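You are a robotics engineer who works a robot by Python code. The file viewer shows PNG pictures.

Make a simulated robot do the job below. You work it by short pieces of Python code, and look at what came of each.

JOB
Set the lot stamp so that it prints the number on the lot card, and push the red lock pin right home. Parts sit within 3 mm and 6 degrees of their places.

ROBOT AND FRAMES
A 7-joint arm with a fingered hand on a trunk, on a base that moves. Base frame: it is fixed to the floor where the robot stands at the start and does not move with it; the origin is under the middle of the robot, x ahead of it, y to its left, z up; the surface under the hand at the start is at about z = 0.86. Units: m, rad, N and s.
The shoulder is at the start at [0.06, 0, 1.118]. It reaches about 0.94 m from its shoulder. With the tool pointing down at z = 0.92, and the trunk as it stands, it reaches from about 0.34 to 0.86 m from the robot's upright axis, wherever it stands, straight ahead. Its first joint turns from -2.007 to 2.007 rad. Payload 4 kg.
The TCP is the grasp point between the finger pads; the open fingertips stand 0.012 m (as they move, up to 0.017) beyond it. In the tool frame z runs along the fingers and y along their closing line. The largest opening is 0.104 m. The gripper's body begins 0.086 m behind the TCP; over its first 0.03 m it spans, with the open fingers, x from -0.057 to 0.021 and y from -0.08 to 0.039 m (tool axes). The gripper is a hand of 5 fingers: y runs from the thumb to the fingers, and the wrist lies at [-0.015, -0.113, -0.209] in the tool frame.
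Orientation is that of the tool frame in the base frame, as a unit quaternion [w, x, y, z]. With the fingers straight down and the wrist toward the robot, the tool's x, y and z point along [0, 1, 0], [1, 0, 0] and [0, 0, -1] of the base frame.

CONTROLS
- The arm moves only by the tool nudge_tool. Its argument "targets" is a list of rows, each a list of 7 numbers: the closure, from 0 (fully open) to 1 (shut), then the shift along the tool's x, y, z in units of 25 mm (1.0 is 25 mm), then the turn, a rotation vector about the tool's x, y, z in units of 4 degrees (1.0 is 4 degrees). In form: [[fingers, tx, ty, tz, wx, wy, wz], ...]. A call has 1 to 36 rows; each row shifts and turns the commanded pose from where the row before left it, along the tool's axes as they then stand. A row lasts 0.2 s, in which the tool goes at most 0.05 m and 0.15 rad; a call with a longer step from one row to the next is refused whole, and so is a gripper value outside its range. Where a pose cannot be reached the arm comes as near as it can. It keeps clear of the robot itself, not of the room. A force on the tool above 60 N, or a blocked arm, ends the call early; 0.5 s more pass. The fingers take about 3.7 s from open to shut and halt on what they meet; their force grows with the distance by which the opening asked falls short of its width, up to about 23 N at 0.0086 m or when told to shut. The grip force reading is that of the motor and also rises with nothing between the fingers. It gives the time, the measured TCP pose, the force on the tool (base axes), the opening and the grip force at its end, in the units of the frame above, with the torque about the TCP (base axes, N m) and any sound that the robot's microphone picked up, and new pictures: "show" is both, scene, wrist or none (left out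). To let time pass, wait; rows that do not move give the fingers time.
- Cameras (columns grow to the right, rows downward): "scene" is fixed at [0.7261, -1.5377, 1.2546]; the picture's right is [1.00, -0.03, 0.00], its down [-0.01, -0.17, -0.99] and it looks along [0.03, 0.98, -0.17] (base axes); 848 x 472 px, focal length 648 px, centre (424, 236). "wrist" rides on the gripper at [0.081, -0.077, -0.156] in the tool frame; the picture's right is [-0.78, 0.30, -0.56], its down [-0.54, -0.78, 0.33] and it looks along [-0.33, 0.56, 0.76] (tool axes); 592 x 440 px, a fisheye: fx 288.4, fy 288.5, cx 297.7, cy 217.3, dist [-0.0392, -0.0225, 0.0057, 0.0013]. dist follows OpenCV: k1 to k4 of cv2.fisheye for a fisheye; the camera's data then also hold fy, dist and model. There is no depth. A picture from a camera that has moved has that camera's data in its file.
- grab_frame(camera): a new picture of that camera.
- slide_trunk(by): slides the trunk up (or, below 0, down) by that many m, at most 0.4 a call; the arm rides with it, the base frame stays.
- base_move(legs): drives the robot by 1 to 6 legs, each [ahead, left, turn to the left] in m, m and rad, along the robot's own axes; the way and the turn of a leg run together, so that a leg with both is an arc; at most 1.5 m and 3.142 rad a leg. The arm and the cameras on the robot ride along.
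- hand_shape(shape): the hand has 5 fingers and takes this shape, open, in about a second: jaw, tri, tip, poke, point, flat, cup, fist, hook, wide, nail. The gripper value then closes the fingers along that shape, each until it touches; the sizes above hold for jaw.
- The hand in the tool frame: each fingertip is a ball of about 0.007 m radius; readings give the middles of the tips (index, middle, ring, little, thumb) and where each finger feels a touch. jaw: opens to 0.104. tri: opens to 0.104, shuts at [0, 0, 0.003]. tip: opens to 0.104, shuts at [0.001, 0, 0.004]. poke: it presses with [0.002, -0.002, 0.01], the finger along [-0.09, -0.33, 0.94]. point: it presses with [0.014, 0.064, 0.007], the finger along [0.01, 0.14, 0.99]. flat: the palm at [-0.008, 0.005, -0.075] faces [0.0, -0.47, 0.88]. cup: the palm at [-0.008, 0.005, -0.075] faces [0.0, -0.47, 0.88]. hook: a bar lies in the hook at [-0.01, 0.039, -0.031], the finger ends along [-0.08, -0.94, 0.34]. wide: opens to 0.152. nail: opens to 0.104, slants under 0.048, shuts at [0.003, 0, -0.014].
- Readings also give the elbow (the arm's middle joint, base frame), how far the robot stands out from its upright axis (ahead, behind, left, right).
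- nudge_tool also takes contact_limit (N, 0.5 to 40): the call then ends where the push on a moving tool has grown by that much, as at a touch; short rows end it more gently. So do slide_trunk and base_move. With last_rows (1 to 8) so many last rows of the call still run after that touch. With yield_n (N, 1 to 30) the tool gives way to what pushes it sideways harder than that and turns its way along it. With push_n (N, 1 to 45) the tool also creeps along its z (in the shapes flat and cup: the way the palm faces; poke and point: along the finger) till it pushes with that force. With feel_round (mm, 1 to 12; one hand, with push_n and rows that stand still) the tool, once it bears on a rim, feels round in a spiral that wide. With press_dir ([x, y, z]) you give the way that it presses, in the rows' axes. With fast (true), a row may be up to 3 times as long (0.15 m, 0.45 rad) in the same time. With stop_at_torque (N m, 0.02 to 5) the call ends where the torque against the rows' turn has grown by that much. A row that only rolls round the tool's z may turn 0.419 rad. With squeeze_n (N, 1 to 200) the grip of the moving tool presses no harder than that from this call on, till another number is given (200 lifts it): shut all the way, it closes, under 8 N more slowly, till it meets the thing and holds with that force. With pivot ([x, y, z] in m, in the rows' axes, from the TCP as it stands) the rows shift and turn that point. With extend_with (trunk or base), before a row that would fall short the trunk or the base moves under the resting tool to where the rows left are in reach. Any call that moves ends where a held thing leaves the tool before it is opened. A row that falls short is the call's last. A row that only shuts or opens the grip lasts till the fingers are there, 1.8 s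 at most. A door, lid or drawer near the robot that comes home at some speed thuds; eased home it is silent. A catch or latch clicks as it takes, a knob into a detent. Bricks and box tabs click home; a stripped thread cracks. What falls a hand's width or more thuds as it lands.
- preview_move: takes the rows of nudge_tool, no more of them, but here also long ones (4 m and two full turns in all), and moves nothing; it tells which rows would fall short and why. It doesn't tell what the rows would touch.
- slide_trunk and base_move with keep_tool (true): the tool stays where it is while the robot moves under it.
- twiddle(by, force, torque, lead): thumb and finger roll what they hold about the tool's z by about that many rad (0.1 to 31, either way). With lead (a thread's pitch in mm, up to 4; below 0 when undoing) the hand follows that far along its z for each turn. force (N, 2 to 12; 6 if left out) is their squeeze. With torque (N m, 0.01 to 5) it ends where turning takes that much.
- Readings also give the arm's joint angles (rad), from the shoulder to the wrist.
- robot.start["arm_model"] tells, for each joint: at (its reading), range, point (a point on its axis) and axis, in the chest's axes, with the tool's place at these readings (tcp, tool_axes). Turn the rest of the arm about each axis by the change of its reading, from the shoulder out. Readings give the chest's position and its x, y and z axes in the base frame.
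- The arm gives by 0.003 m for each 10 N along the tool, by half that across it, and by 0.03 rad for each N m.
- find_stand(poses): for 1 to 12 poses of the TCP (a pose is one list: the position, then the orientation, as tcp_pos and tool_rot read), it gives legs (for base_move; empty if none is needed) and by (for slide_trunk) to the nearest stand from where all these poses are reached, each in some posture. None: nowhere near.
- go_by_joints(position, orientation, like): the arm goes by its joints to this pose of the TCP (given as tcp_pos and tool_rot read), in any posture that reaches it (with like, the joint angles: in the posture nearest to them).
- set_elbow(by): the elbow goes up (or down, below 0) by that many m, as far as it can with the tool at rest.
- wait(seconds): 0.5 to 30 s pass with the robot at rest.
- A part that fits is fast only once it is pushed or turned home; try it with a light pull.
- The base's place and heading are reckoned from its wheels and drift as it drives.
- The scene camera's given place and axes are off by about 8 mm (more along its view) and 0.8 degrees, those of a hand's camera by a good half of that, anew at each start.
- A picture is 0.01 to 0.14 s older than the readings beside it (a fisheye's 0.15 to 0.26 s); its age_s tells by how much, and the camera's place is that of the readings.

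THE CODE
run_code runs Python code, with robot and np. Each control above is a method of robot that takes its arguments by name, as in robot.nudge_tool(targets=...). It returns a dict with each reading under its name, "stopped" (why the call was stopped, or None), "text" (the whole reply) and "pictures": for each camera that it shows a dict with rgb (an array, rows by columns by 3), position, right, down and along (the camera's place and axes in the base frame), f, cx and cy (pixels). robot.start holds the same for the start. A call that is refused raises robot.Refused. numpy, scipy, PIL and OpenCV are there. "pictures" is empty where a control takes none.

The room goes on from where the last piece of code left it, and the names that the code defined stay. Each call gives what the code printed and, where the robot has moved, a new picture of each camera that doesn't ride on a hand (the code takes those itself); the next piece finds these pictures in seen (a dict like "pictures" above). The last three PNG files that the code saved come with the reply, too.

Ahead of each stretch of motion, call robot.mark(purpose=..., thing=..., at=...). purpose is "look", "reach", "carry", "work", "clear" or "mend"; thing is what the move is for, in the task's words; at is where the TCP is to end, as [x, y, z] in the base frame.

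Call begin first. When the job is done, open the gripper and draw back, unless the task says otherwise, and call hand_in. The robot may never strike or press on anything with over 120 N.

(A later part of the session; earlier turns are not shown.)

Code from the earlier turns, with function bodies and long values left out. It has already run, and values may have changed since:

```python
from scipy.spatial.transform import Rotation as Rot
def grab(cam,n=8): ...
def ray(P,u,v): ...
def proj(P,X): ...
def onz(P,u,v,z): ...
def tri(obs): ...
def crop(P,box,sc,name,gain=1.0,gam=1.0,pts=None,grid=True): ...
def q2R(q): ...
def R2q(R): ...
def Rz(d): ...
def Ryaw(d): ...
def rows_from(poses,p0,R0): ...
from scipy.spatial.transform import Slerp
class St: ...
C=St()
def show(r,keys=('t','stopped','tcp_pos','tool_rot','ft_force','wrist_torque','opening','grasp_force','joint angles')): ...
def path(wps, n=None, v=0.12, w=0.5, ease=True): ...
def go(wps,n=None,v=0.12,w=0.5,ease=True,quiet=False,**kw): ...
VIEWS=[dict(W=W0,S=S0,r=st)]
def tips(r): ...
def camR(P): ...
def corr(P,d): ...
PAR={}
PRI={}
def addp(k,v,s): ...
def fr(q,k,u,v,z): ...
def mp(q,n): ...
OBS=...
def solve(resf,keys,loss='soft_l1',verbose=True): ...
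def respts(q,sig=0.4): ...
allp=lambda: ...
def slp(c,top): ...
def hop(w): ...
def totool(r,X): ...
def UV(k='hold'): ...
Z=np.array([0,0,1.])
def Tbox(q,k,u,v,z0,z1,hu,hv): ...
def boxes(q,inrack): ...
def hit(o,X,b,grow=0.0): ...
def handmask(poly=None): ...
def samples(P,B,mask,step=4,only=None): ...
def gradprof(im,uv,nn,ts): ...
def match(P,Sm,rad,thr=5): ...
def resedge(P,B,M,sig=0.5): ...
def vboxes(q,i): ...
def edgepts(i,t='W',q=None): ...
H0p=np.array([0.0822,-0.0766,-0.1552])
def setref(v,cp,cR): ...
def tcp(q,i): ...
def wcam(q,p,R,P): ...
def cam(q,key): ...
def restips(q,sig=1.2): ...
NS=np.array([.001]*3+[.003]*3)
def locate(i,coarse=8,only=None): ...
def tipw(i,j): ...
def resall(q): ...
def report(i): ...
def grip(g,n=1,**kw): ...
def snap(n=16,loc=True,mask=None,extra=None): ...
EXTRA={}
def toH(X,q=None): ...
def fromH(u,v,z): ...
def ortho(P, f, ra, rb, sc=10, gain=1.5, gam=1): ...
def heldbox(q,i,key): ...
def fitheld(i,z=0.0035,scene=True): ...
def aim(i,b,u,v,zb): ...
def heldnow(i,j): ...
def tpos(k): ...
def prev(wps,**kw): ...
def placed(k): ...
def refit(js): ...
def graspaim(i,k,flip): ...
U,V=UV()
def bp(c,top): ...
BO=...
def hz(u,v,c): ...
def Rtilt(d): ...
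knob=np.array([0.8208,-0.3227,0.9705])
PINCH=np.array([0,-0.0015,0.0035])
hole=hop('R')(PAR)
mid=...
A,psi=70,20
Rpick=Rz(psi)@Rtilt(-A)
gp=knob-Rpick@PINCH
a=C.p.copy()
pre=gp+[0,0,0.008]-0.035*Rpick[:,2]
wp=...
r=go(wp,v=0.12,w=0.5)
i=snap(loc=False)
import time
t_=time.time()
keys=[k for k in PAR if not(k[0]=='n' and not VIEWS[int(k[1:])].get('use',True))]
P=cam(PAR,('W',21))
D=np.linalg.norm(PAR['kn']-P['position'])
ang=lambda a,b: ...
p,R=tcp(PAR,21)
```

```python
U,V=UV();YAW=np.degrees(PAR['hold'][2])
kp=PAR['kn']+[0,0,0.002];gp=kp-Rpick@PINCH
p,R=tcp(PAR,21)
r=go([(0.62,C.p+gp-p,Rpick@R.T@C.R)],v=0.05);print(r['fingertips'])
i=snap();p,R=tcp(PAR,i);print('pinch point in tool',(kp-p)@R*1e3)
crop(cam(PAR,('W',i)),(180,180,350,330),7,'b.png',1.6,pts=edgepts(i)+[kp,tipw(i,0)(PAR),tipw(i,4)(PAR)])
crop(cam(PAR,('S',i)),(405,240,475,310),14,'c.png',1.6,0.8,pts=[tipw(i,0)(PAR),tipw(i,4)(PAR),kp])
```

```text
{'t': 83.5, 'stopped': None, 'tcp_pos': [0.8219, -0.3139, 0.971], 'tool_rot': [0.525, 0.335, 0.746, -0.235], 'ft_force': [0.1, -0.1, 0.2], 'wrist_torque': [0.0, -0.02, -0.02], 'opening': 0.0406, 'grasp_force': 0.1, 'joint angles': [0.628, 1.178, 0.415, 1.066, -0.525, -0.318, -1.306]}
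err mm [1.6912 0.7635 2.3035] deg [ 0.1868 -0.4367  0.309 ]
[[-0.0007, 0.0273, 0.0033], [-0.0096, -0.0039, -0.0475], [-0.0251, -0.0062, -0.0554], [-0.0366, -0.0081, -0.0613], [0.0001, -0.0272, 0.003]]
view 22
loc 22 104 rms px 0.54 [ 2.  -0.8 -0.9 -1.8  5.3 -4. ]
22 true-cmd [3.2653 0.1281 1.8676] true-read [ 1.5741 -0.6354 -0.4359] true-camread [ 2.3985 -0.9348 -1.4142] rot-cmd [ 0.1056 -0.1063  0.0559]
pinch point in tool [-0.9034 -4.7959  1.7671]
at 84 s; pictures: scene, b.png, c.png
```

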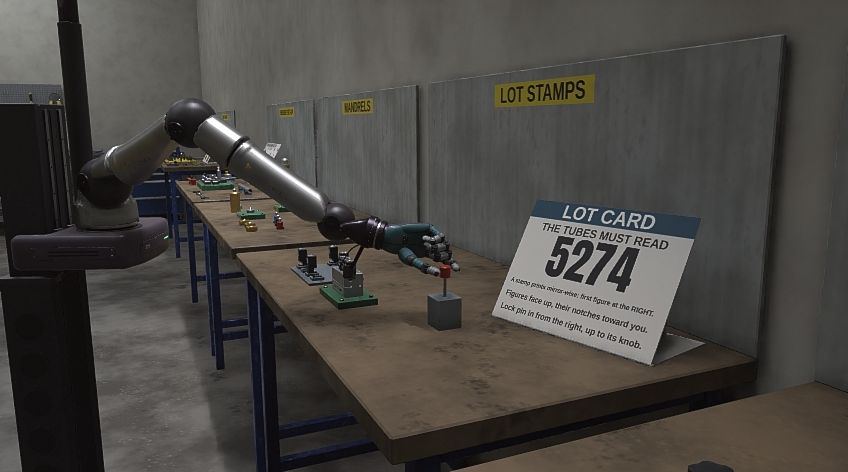

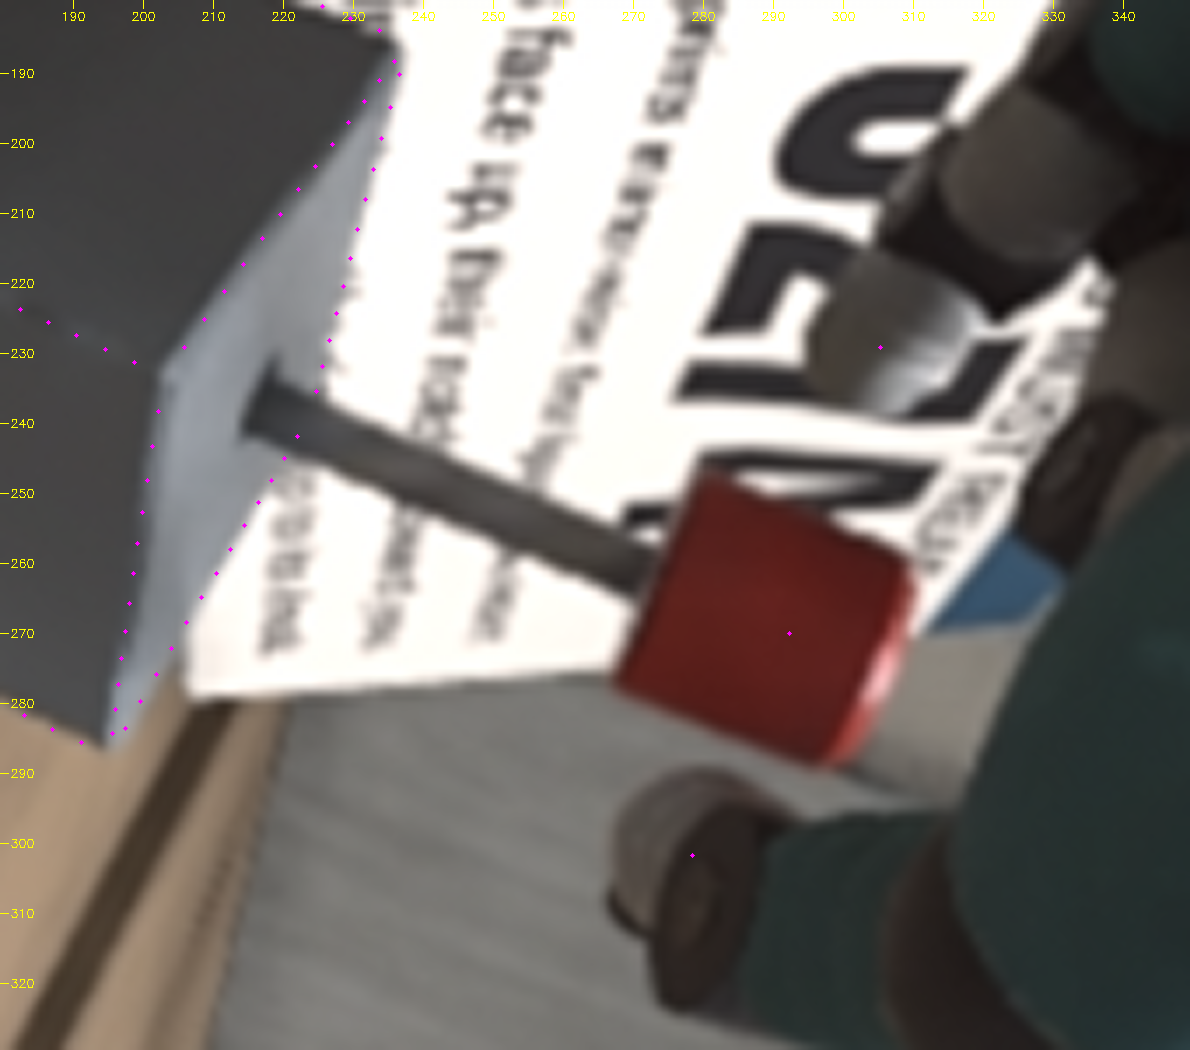

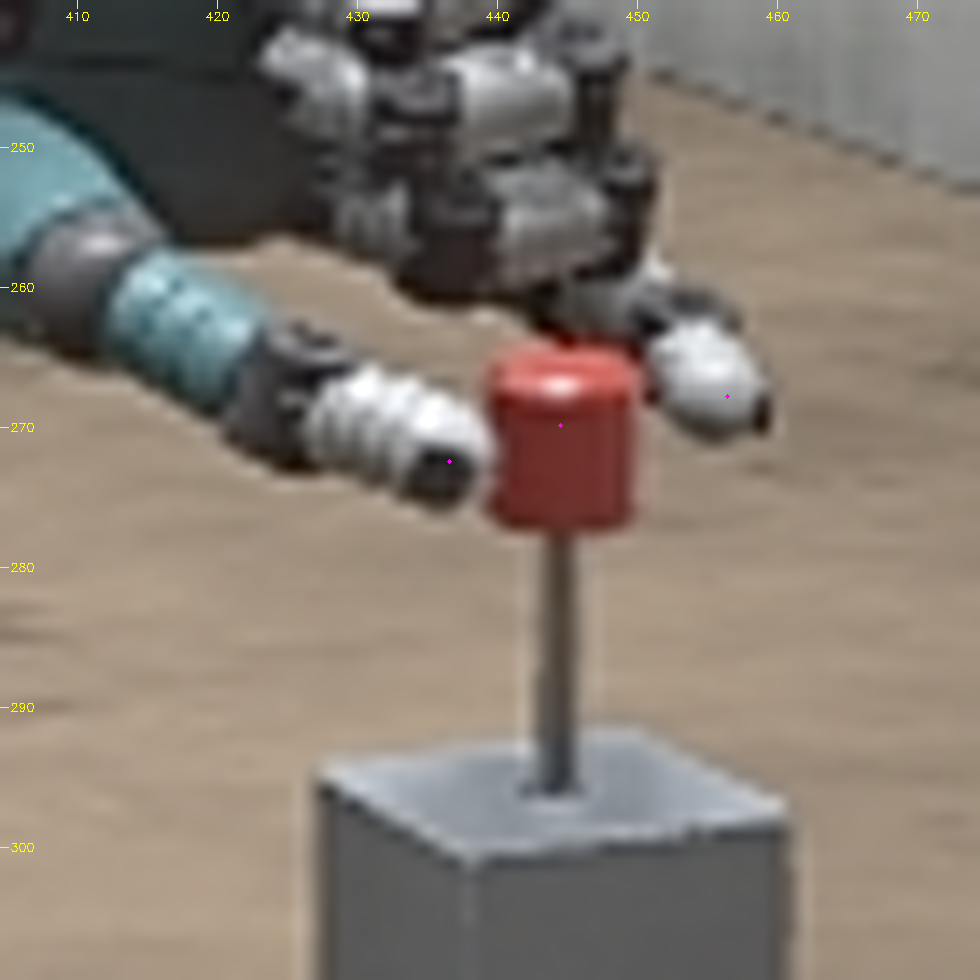

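```python
OBS[('W',22)]=[(lambda q:q['kn'],288.8,268.2)];OBS[('S',0)]+=[(tipw(22,4),436,272.4),(tipw(22,0),456,267.7)]
locate(21,0);locate(22,0)
keys=[k for k in PAR if not(k[0]=='n' and not VIEWS[int(k[1:])].get('use',True))]
solve(resall,keys,verbose=False)
for k in ['w','blk','bs','kn','hold','ho','zt']: print(k,np.round(PAR[k]*1e3,2))
report(21);report(22)
kp=PAR['kn']+[0,0,0.002];p,R=tcp(PAR,22);print('pinch point in tool',(kp-p)@R*1e3)
for key in[('W',22),('S',0)]:
    P=cam(PAR,key);print([np.round(proj(P,mp(PAR,l[0]))-l[1:3],1).tolist() for l in OBS[key][-5:]])
```

```text
loc 21 84 rms px 0.29 [ 1.3 -0.9 -0.3  1.1  2.3  0.1]
loc 22 102 rms px 0.51 [ 2.  -0.7 -0.9 -2.3  5.7 -3. ]
w [ 2.94  7.15 10.59 -5.25 -6.81  3.85]
blk [ 819.55 -317.95  381.4 ]
bs [24.82 24.71 59.24]
kn [ 821.05 -318.85  969.08]
hold [ 618.39 -107.51  376.72]
ho [-7.1  54.61]
zt [860.1]
21 true-cmd [-0.1876 -0.9913  3.6755] true-read [ 0.4611 -0.8034  0.8433] true-camread [0.2462 0.3854 0.1651] rot-cmd [ 0.4152 -0.0271  0.1857]
22 true-cmd [2.0782 0.7882 2.5017] true-read [0.387  0.0246 0.1982] true-camread [ 1.2114 -0.2747 -0.7802] rot-cmd [ 0.1637 -0.1779  0.229 ]
pinch point in tool [-0.8713 -4.2301  2.7708]
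[[-0.1, 0.1]]
[[-0.0, 0.1], [-0.1, 0.4], [0.0, -0.3], [0.0, -0.1], [-0.1, -0.1]]
at 84 s; pictures: none, as the robot has not moved
```

```python
d=np.array([-0.0007,-0.0024,-0.0005])
r=robot.nudge_tool(targets=[[0.66,*(d/0.025),0,0,0],[1,0,0,0,0,0,0],[1,0,0,0,0,0,0]],squeeze_n=14);C.p=C.p+C.R@d;C.g=1;C.last=r;print(r['text'])
i=snap();p,R=tcp(PAR,i);print('pinch point in tool',(kp-p)@R*1e3)
crop(cam(PAR,('W',i)),(180,180,350,330),7,'b.png',1.6,pts=edgepts(i)+[kp,tipw(i,0)(PAR),tipw(i,4)(PAR)])
crop(cam(PAR,('S',i)),(405,240,475,310),14,'c.png',1.6,0.8,pts=[tipw(i,0)(PAR),tipw(i,4)(PAR),kp])
```

```text
t: 85.7
tcp_pos: [0.8209, -0.3142, 0.9725]
tool_rot: [0.525, 0.335, 0.746, -0.235]
ft_force: [-0.1, -0.1, 0.0]
mean force: [0.16, 0.06, 0.08]
wrist_torque: [0.0, 0.01, 0.0]
opening: 0.015
grasp_force: 13.9
shape: tip
fingertips: [[-0.0001, 0.014, 0.005], [-0.009, -0.0026, -0.0531], [-0.024, -0.0081, -0.0621], [-0.036, -0.008, -0.0678], [0.0002, -0.0169, 0.0033]]
touch: [[0.0009, 0.0103, 0.0047], -, -, -, [-0.0001, -0.013, 0.0032]]
joint angles: [0.634, 1.175, 0.417, 1.073, -0.531, -0.319, -1.304]
elbow: [0.3208, -0.1927, 1.2528]
joints allow a turn about the tool's z of: [2.618, -1.745]
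trunk travel left (down, up): [-0.698, 0.292]
robot x, y, heading: [0.0017, -0.0001, -0.004]
stands out: [0.841, 0.276, 0.276, 0.339]
chest position: [0.0018, -0.0015, 1.1194]
chest axes: [[1.0, 0.0, -0.0021], [0.0, 1.0, 0.0005], [0.0021, -0.0005, 1.0]]
view 23
loc 23 101 rms px 0.43 [ 0.5 -0.7 -0.   1.4  5.6 -0.9]
23 true-cmd [2.2036 1.038  2.73  ] true-read [-0.4376 -0.8342 -0.229 ] true-camread [ 1.3906 -0.5998  0.2152] rot-cmd [ 0.2652 -0.0742  0.154 ]
pinch point in tool [ 0.0056 -2.0892  3.4613]
at 86 s; pictures: scene, b.png, c.png
```

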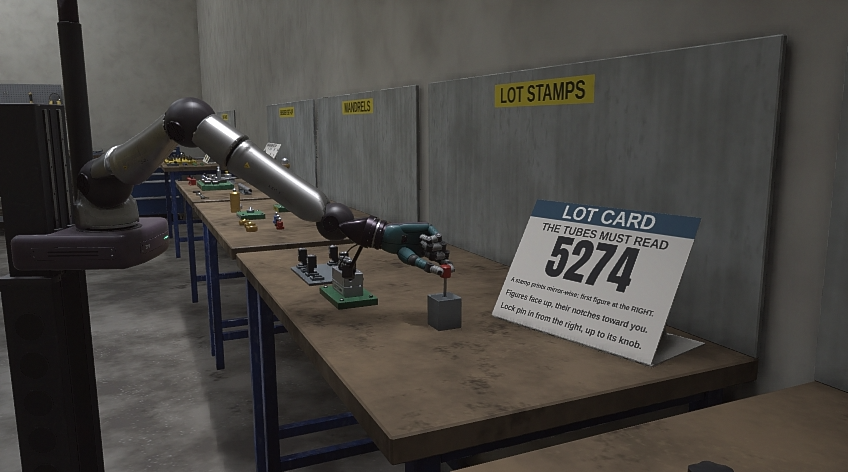

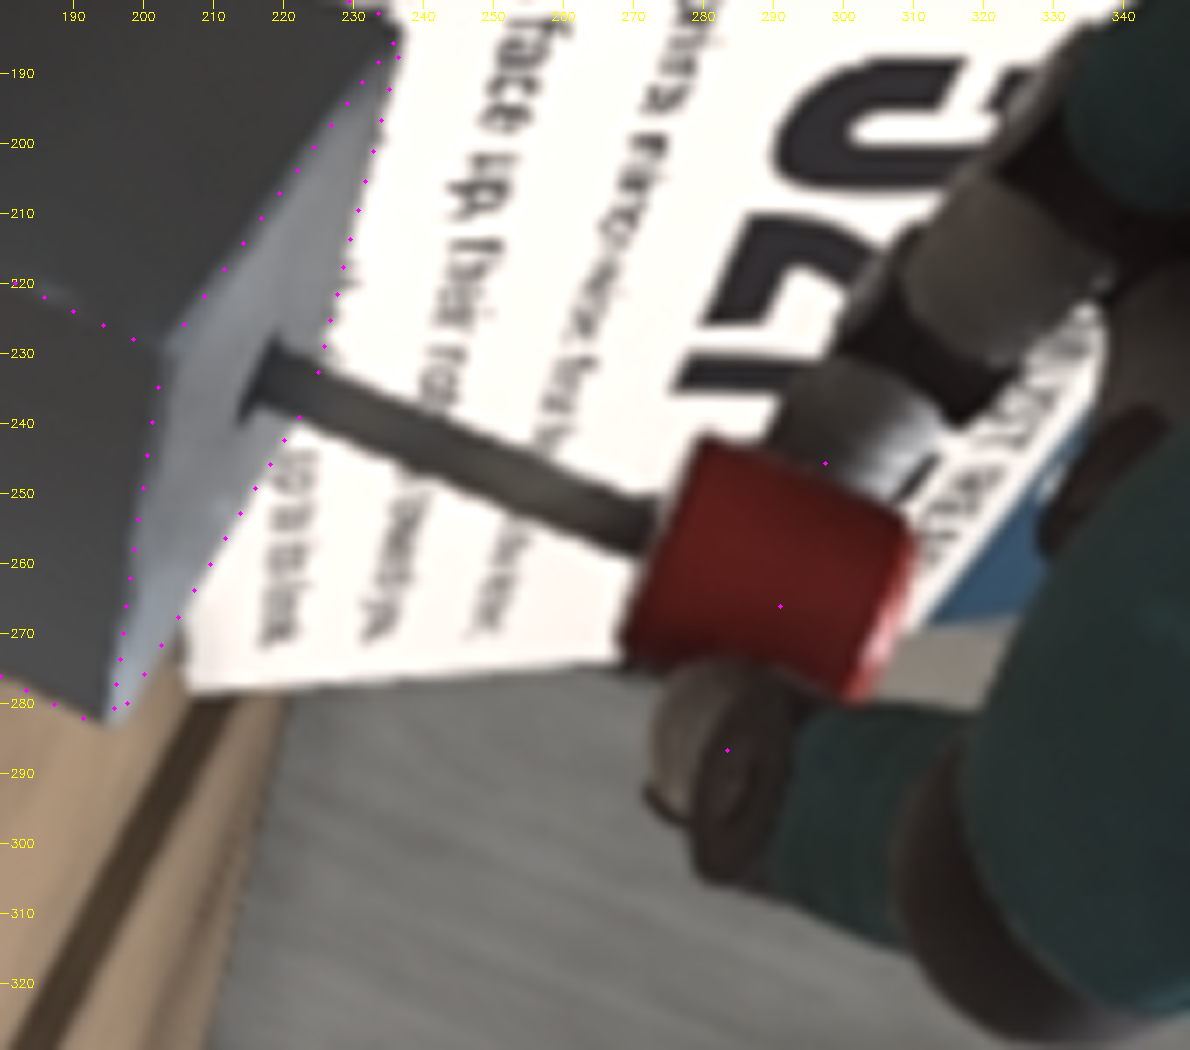

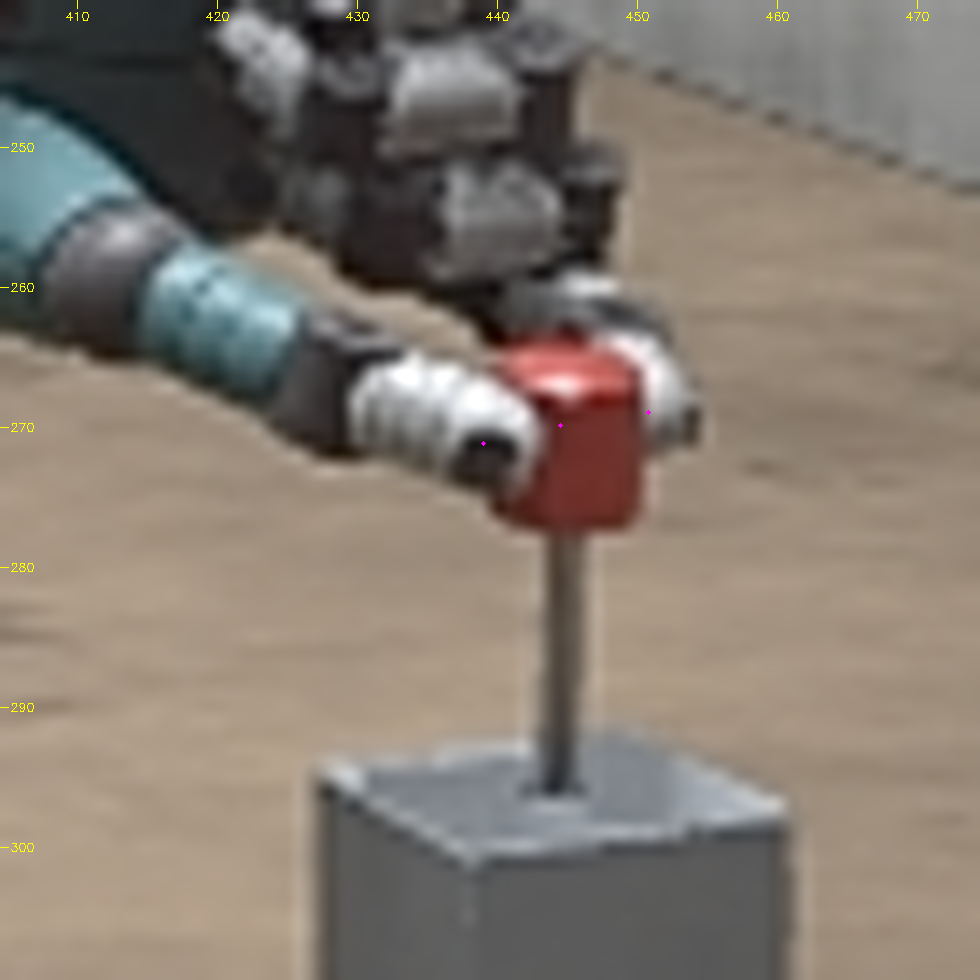

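```python
hole=hop('R')(PAR)
robot.mark(purpose='carry',thing='red lock pin',at=list(hole-0.112*V))
r=go([(1,C.p+[0.0005,0,0.072],C.R)],v=0.045);print(r['fingertips'],r.get('touch'))
i=snap()
crop(cam(PAR,('W',i)),(140,180,350,330),6,'b.png',1.6,pts=edgepts(i)+[tipw(i,0)(PAR),tipw(i,4)(PAR)])
crop(cam(PAR,('S',i)),(410,215,480,310),12,'c.png',1.6,0.8,pts=[tipw(i,0)(PAR),tipw(i,4)(PAR)])
```

```text
{'t': 88.3, 'stopped': None, 'tcp_pos': [0.8194, -0.3138, 1.0437], 'tool_rot': [0.525, 0.335, 0.746, -0.235], 'ft_force': [0.1, 0.0, -1.3], 'wrist_torque': [0.0, 0.0, 0.02], 'opening': 0.0159, 'grasp_force': 14.3, 'joint angles': [0.656, 1.058, 0.464, 1.086, -0.571, -0.208, -1.251]}
err mm [0.6413 2.2721 2.1589] deg [ 0.1868 -0.4367  0.309 ]
[[-0.0001, 0.014, 0.005], [-0.0079, -0.0018, -0.0591], [-0.0253, -0.0034, -0.0665], [-0.0368, -0.0067, -0.0701], [0.0002, -0.0169, 0.0033]] [[-0.0005, 0.0099, 0.0041], None, None, None, [0.0005, -0.0124, 0.0028]]
view 24
loc 24 97 rms px 0.31 [ 1.6 -1.5 -2.1  3.2  4.6  1.8]
24 true-cmd [2.9199 0.4059 0.512 ] true-read [ 2.2786 -1.8662 -1.6469] true-camread [ 0.9776 -1.0389 -2.6407] rot-cmd [ 0.3919 -0.1884  0.35  ]
at 88 s; pictures: scene, b.png, c.png
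```

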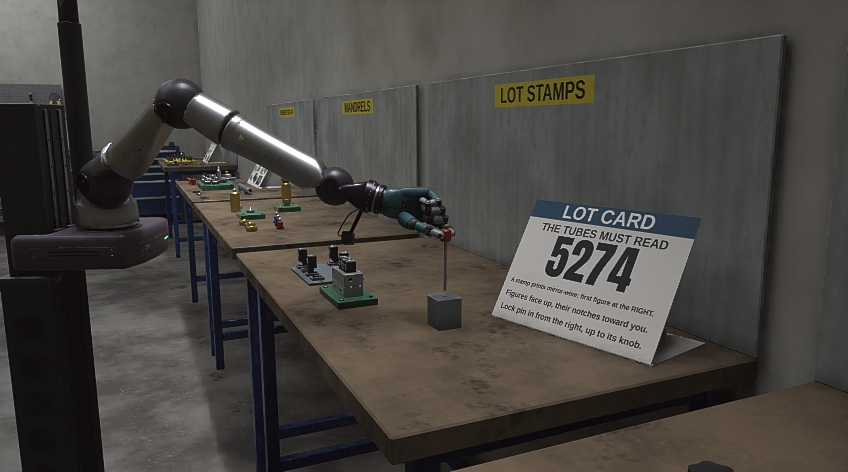

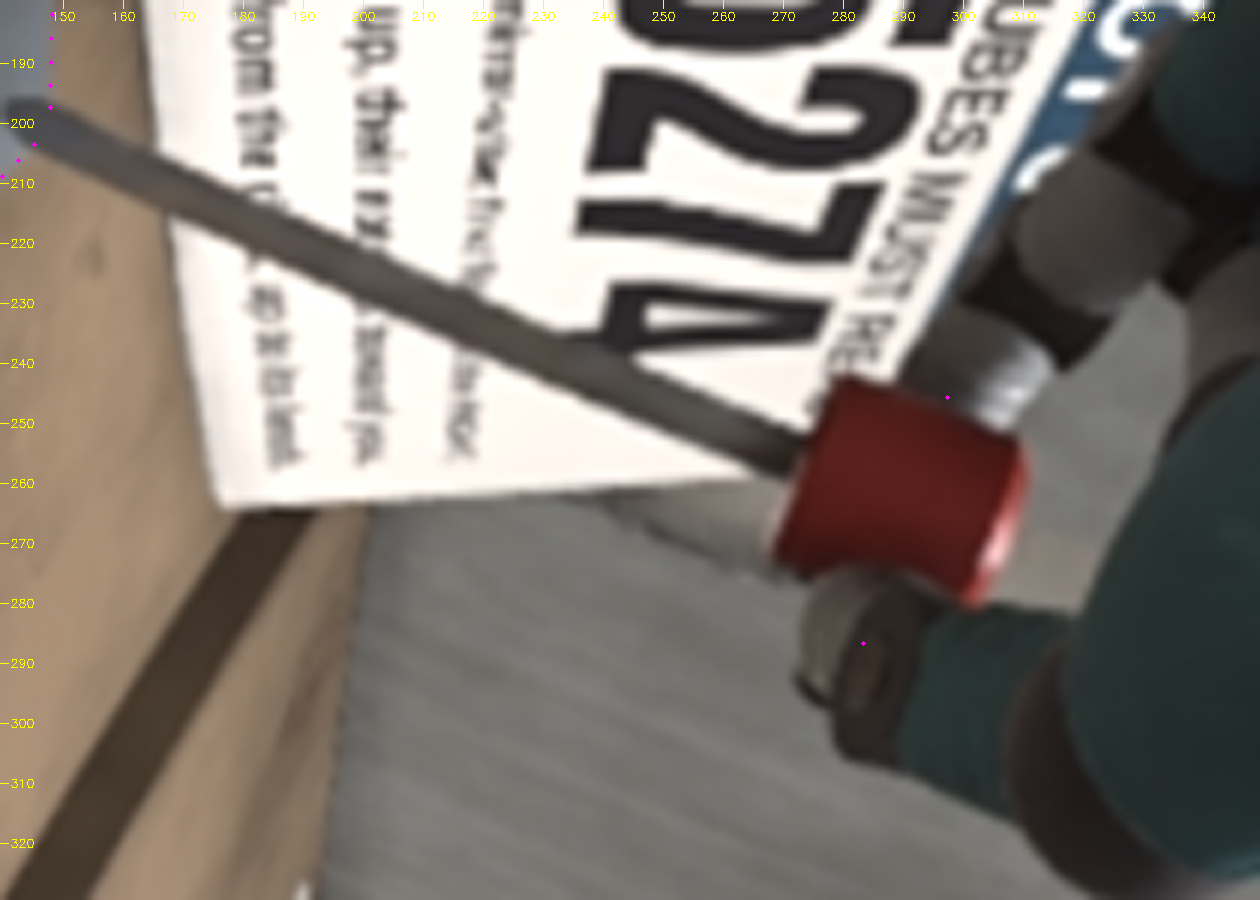

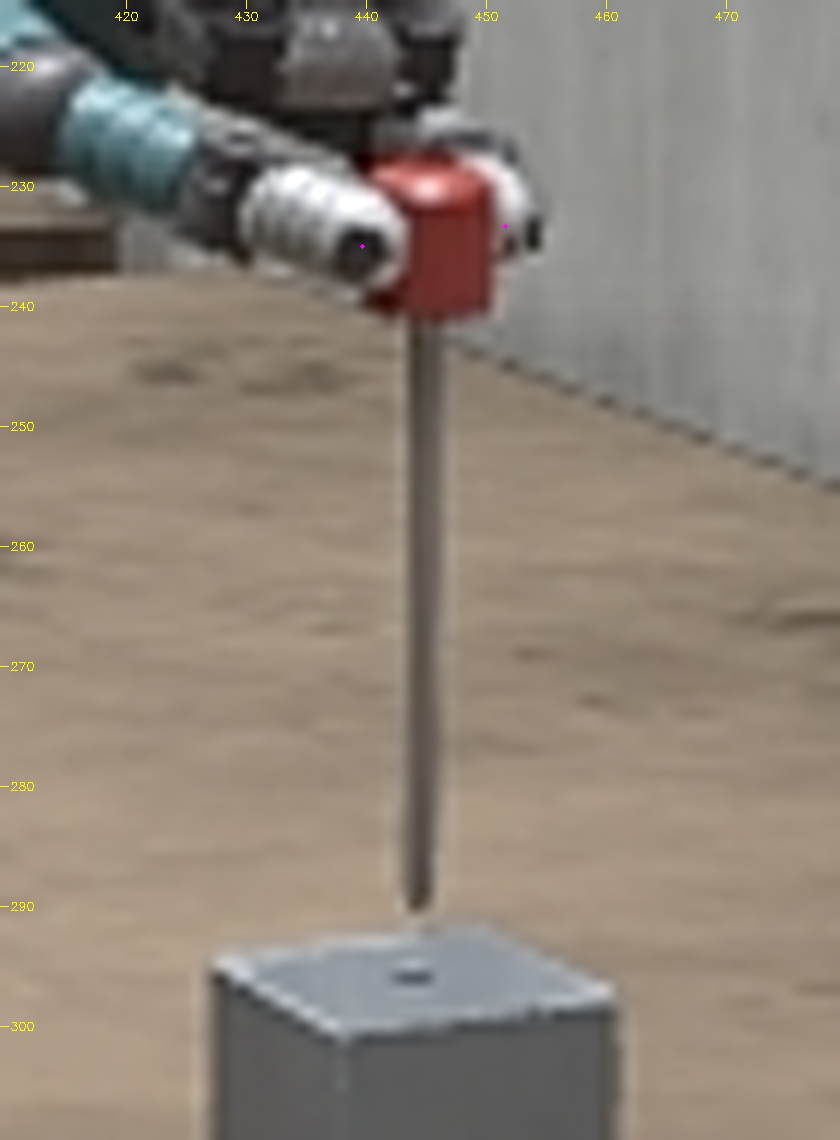

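```python
crop(cam(PAR,('W',24)),(115,175,185,230),14,'a.png',1.8)
addp('pk',[0.002,-0.0015,0.0042],.001);addp('pt',[0.104,0,0.042],.1)
def inT(i,k): return lambda q: tcp(q,i)[0]+tcp(q,i)[1]@q[k]
def rp(q,L,sig): return np.concatenate([(proj(cam(q,key),f(q))-uv)/sig for key,f,uv in L])
L=[(('W',24),inT(24,'pk'),(289.3,263.8)),(('W',24),inT(24,'pt'),(140.5,198.7)),(('S',24),inT(24,'pk'),(445.2,235)),(('S',24),inT(24,'pt'),(444.3,290.7))]
solve(lambda q:np.concatenate([rp(q,L,0.3),resedge(cam(q,('W',24)),vboxes(q,24),VIEWS[24]['M'],1)]),['pk','pt','n24'])
print(rp(PAR,L,1));dT=PAR['pt']-PAR['pk'];LP=np.linalg.norm(dT);dT/=LP;print(LP,dT)
def rot_to(a,b):
    v=np.cross(a,b);return Rot.from_rotvec(v/np.linalg.norm(v)*np.arctan2(np.linalg.norm(v),a@b)).as_matrix()
Rins=rot_to(Rtilt(20)@dT,V)@Rtilt(20)
p1=hole-0.03*V+0.055*Z+0.01*U-Rins@PAR['pt'];p2=hole-0.012*V-Rins@PAR['pt']
wp=[(1,C.p+(p1-C.p)*[.35,.35,0]+[0,0,0.006],mid(C.R,Rins,.4)),(1,p1,Rins)]
prev(wp,v=0.08,w=0.45);prev(wp+[(1,p2,Rins),(1,p2+0.112*V,Rins)],v=0.08,w=0.45)
for g,p,R in path(wp,v=0.08,w=0.45)[::2]: print('tip',toH(p+R@PAR['pt']),'tcp',toH(p),'cam',toH(p+R@H0p),np.linalg.norm(p+R@[-0.015,-0.113,-0.209]-[0.06,0,1.118]).round(3))
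```

```text
pk [ 1.59 -1.13  3.83] +- [0.3  0.3  0.53]
pt [105.05  -2.55  40.24] +- [0.24 0.32 0.69]
n24 [ 1.01 -1.06 -1.96  1.04  1.54  0.59] +- [0.44 0.38 0.28 2.37 2.37 2.87]
rms 0.37276151215074665
[-0.111  -0.005   0.0332  0.0015 -0.0073 -0.3002 -0.0468  0.0749]
0.10968588894539553 [ 0.9432 -0.0129  0.3319]
20 every row is in reach
fingertips at the last pose, as now bent (base frame): [[0.706, -0.275, 0.972], [0.701, -0.308, 1.028], [0.706, -0.325, 1.029], [0.708, -0.338, 1.029], [0.677, -0.287, 0.972]]
31 every row is in reach
fingertips at the last pose, as now bent (base frame): [[0.648, -0.158, 0.917], [0.644, -0.191, 0.974], [0.648, -0.208, 0.974], [0.651, -0.221, 0.974], [0.62, -0.17, 0.918]]
tip [ 0.105  -0.2661  0.0698] tcp [ 0.108  -0.2664  0.1823] cam [-0.0225 -0.1274  0.1631] 0.601
tip [ 0.0942 -0.2432  0.0742] tcp [ 0.0996 -0.2603  0.1853] cam [-0.027  -0.1166  0.1903] 0.604
tip [ 0.082  -0.217   0.0806] tcp [ 0.0896 -0.2528  0.1869] cam [-0.032  -0.1085  0.22  ] 0.612
tip [ 0.07   -0.1914  0.0889] tcp [ 0.079  -0.245   0.1874] cam [-0.0367 -0.1049  0.2481] 0.622
tip [ 0.0582 -0.167   0.0992] tcp [ 0.0679 -0.2367  0.1869] cam [-0.0415 -0.1056  0.2738] 0.635
tip [ 0.0468 -0.1442  0.1069] tcp [ 0.0563 -0.2281  0.1812] cam [-0.0464 -0.1105  0.2923] 0.647
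tip [ 0.0356 -0.1235  0.1114] tcp [ 0.0441 -0.2191  0.1702] cam [-0.0517 -0.1191  0.3026] 0.659
tip [ 0.0247 -0.1053  0.1132] tcp [ 0.0314 -0.2097  0.1547] cam [-0.0576 -0.1309  0.3049] 0.669
tip [ 0.014  -0.0898  0.1125] tcp [ 0.0182 -0.1999  0.1356] cam [-0.0643 -0.1451  0.2996] 0.678
tip [ 0.0047 -0.0786  0.1102] tcp [ 0.0062 -0.191   0.1167] cam [-0.071  -0.1591  0.2891] 0.685
at 88 s; pictures: scene, a.png
```

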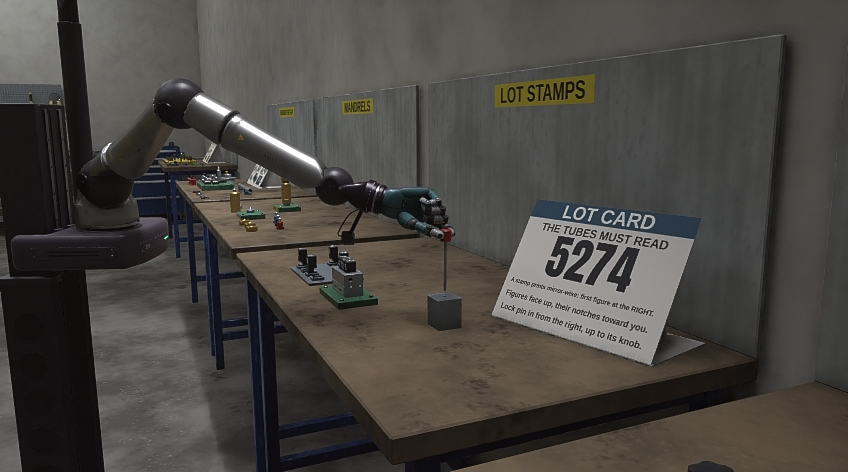

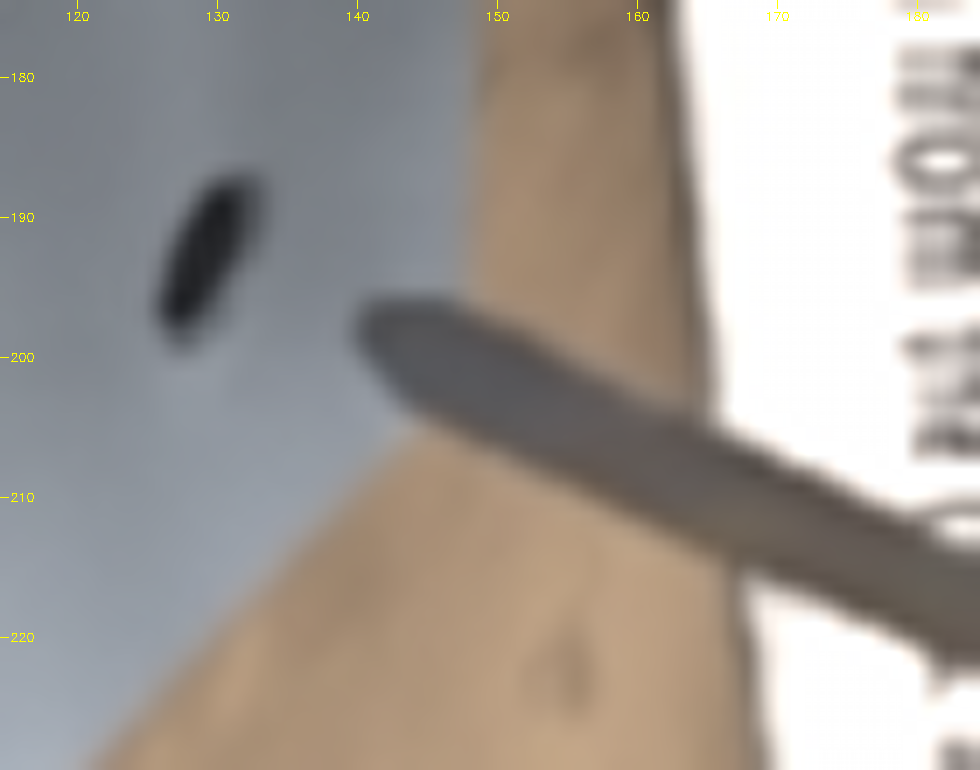

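```python
r=go(wp,v=0.08,w=0.45);print(r['fingertips'],r.get('touch'))
PINPOLY=[(290,225),(300,195),(340,155),(385,135),(440,155),(530,235),(592,225),(592,440),(455,440),(452,385),(410,318),(335,338),(272,316),(262,266),(135,210),(138,189),(274,242)]
i=snap(mask=PINPOLY)
p,R=tcp(PAR,i);print('tip',toH(p+R@PAR['pt'])*1e3,'knob',toH(p+R@PAR['pk'])*1e3)
pp=lambda i:[inT(i,'pt')(PAR),inT(i,'pk')(PAR),hop('R')(PAR)]
crop(cam(PAR,('W',i)),(0,0,592,440),2,'a.png',1.4,pts=edgepts(i)+pp(i))
crop(cam(PAR,('W',i)),(20,120,190,270),7,'b.png',1.6,pts=pp(i))
crop(cam(PAR,('S',i)),(325,230,405,305),14,'c.png',1.6,0.8,pts=pp(i))
```

```text
{'t': 92.7, 'stopped': None, 'tcp_pos': [0.6933, -0.2827, 0.9754], 'tool_rot': [-0.138, 0.557, 0.814, 0.096], 'ft_force': [-0.3, -0.6, -0.5], 'wrist_torque': [0.01, -0.01, 0.02], 'opening': 0.0159, 'grasp_force': 13.6, 'joint angles': [0.775, 1.37, 0.876, 0.389, -0.15, 1.328, -0.845]}
err mm [ 1.8407 -0.6924  2.6055] deg [ 0.0126 -0.1476  0.462 ]
[[-0.0001, 0.014, 0.005], [-0.0079, -0.0018, -0.0591], [-0.0253, -0.0034, -0.0665], [-0.0368, -0.0067, -0.0701], [0.0002, -0.0169, 0.0033]] [[0.0004, 0.0098, 0.0044], None, None, None, [-0.0001, -0.0123, 0.0026]]
view 25
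loc 25 218 rms px 0.46 [ 1.  -1.4  0.9 -3.   1.7 -2.3]
25 true-cmd [ 3.5363 -2.9523  3.491 ] true-read [ 1.6956 -2.2599  0.8855] true-camread [ 0.2293 -0.4492  0.9647] rot-cmd [-0.1336 -0.045   0.278 ]
tip [  4.5046 -80.7286 112.8232] knob [   4.8538 -190.4136  113.0927]
at 93 s; pictures: scene, a.png, b.png, c.png
```

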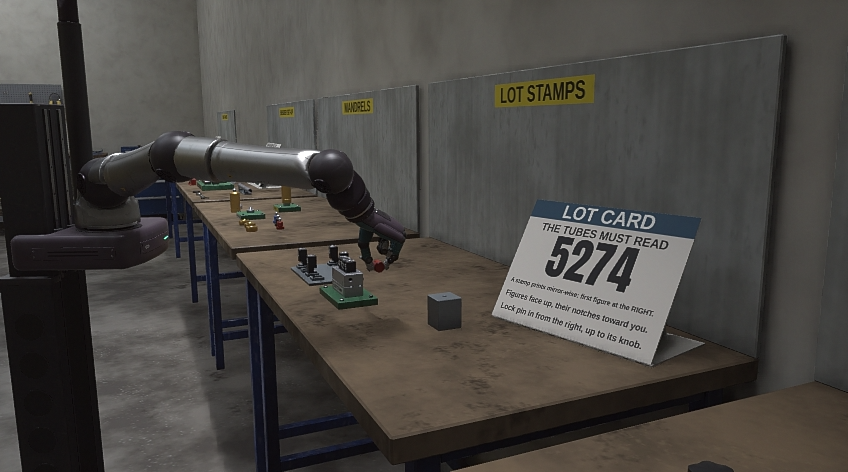

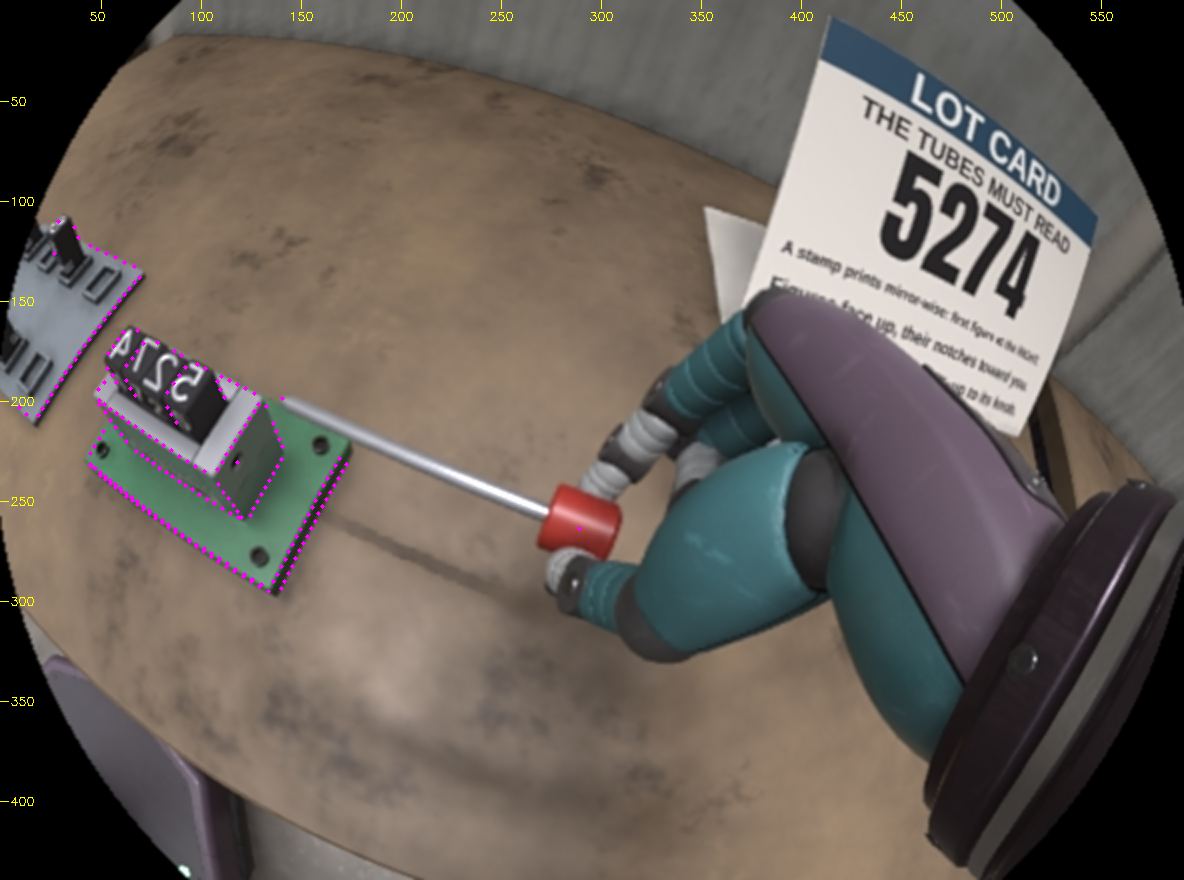

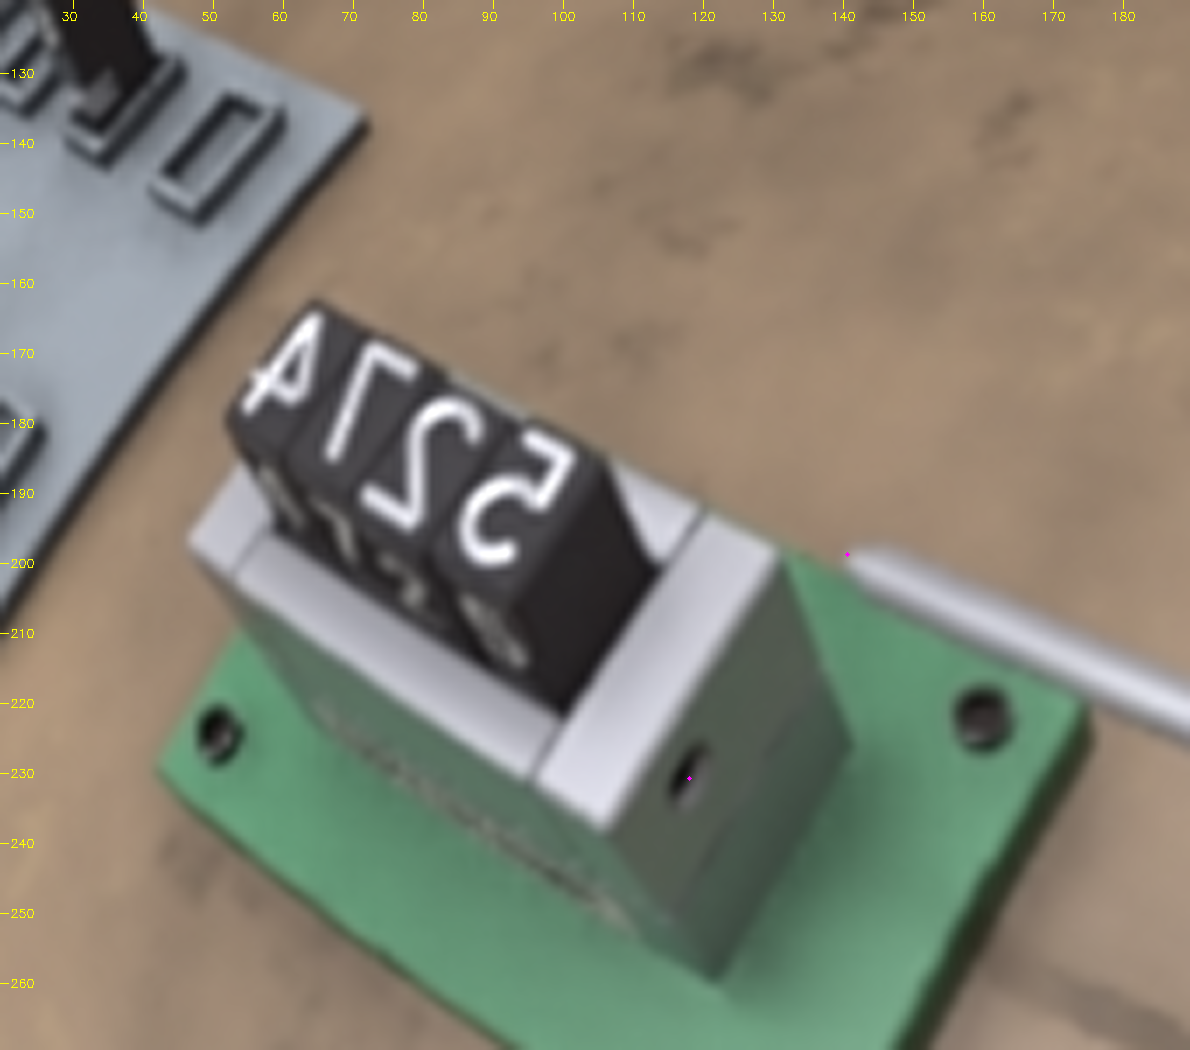

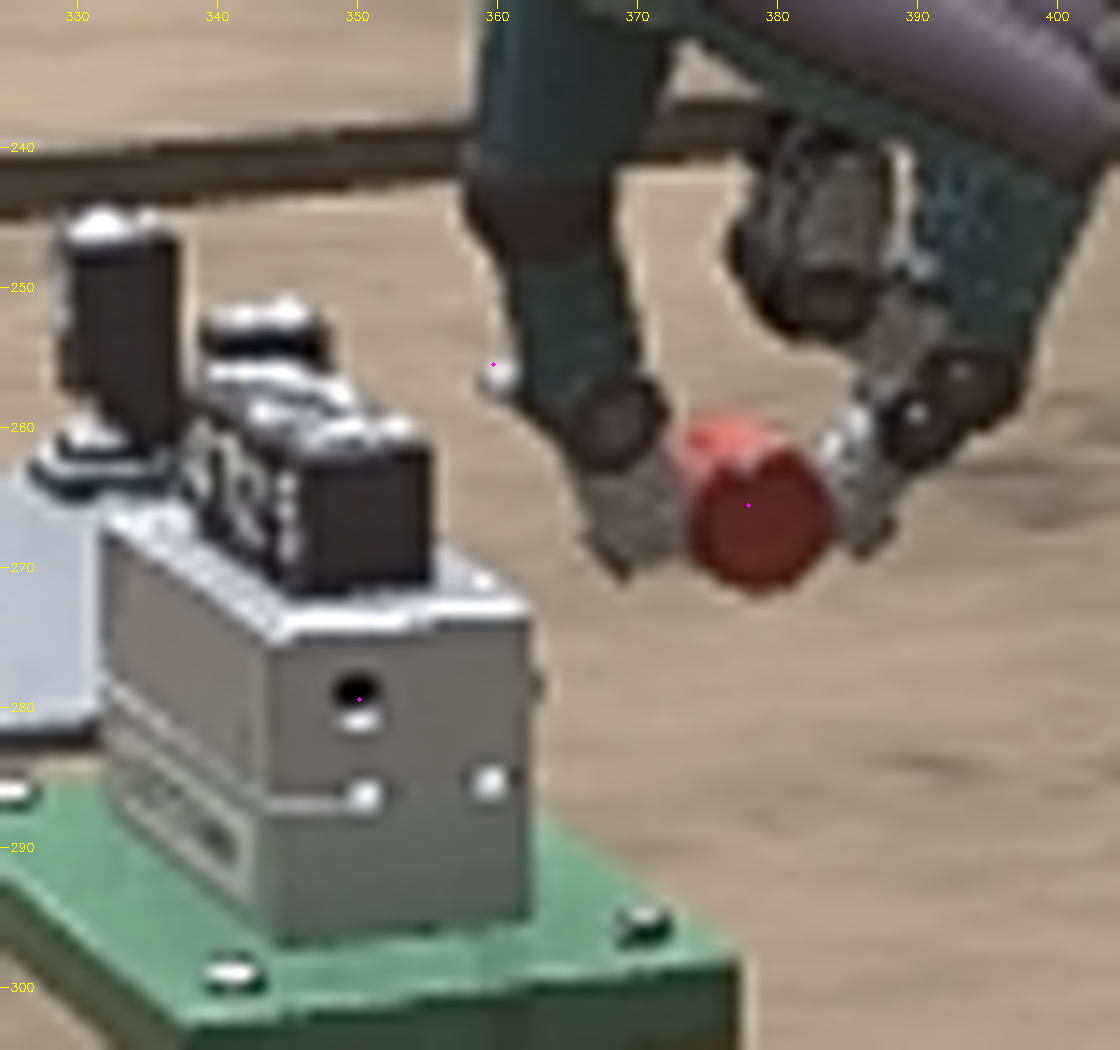

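```python
def fitpin(i,wt,wk,stip,sk):
    PRI['pk']=(PAR['pk'].copy(),np.ones(3)*.0005);PRI['pt']=(PAR['pt'].copy(),np.ones(3)*.002)
    L=[(('W',i),inT(i,'pk'),wk),(('W',i),inT(i,'pt'),wt)]+([(('S',i),inT(i,'pk'),sk)] if sk else [])+([(('S',i),inT(i,'pt'),stip)] if stip else [])
    solve(lambda q:np.concatenate([rp(q,L,0.3),resedge(cam(q,('W',i)),vboxes(q,i),VIEWS[i]['M'],0.8),[(np.linalg.norm(q['pt']-q['pk'])-LP)/0.0005]]),['pk','pt','n%d'%i])
    print(rp(PAR,L,1));print('tip',toH(inT(i,'pt')(PAR))*1e3,'knob',toH(inT(i,'pk')(PAR))*1e3,'hole',toH(hop('R')(PAR))*1e3)
U,V=UV()
fitpin(25,(140.3,199.7),(289.3,263.8),(359.6,256.0),(377.7,265.5))
def aimpin(i,tipH):
    p,R=tcp(PAR,i);cp,cR=VIEWS[i]['cmd'];d=R@(PAR['pt']-PAR['pk']);dR=rot_to(d/np.linalg.norm(d),V)
    return (1,cp+(fromH(*(np.array(tipH)/1e3))-dR@R@PAR['pt']-p),dR@cR)
r=go([aimpin(25,[-7.1,-64,58]),aimpin(25,[-7.1,-55,54.6])],v=0.05)
i=snap(mask=PINPOLY)
p,R=tcp(PAR,i);print('tip',toH(p+R@PAR['pt'])*1e3,'knob',toH(p+R@PAR['pk'])*1e3)
crop(cam(PAR,('W',i)),(0,60,340,330),3,'a.png',1.4,pts=edgepts(i)+pp(i))
crop(cam(PAR,('W',i)),(100,160,190,240),13,'b.png',1.6,pts=pp(i))
crop(cam(PAR,('S',i)),(335,255,390,305),20,'c.png',1.6,0.8,pts=pp(i))
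```

```text
pk [ 1.64 -1.2   3.65] +- [0.22 0.23 0.36]
pt [104.87  -2.96  40.93] +- [0.22 0.32 0.66]
n25 [ 0.89 -1.36  0.87 -2.68  1.08 -2.3 ] +- [0.26 0.24 0.42 1.38 1.91 1.32]
rms 0.5649036223657125
[-0.0541  0.0104  0.0414  0.0017  0.1723  0.084  -0.0489 -0.0627]
tip [  4.0209 -80.6371 112.0547] knob [   4.7058 -190.4039  113.2199] hole [ -7.1016 -46.6521  54.6083]
{'t': 95.1, 'stopped': None, 'tcp_pos': [0.6723, -0.2622, 0.915], 'tool_rot': [-0.143, 0.56, 0.81, 0.101], 'ft_force': [-0.5, -0.2, -0.9], 'wrist_torque': [-0.02, 0.0, -0.03], 'opening': 0.0159, 'grasp_force': 14.4, 'joint angles': [0.887, 1.354, 0.869, 0.705, -0.136, 1.1, -0.869]}
err mm [1.2489 0.3608 0.8549] deg [ 0.229  -0.1332  0.2585]
view 26
loc 26 234 rms px 0.46 [ 0.9 -1.1 -0.6  0.4 -0.8  0.6]
26 true-cmd [ 2.5784 -0.4999  0.4925] true-read [ 1.3295 -0.8607 -0.3624] true-camread [ 0.4159 -1.3681 -0.816 ] rot-cmd [ 0.2325 -0.1858  0.2871]
tip [ -7.0291 -52.3806  52.217 ] knob [  -7.0064 -162.1544   51.6691]
at 95 s; pictures: scene, a.png, b.png, c.png
```

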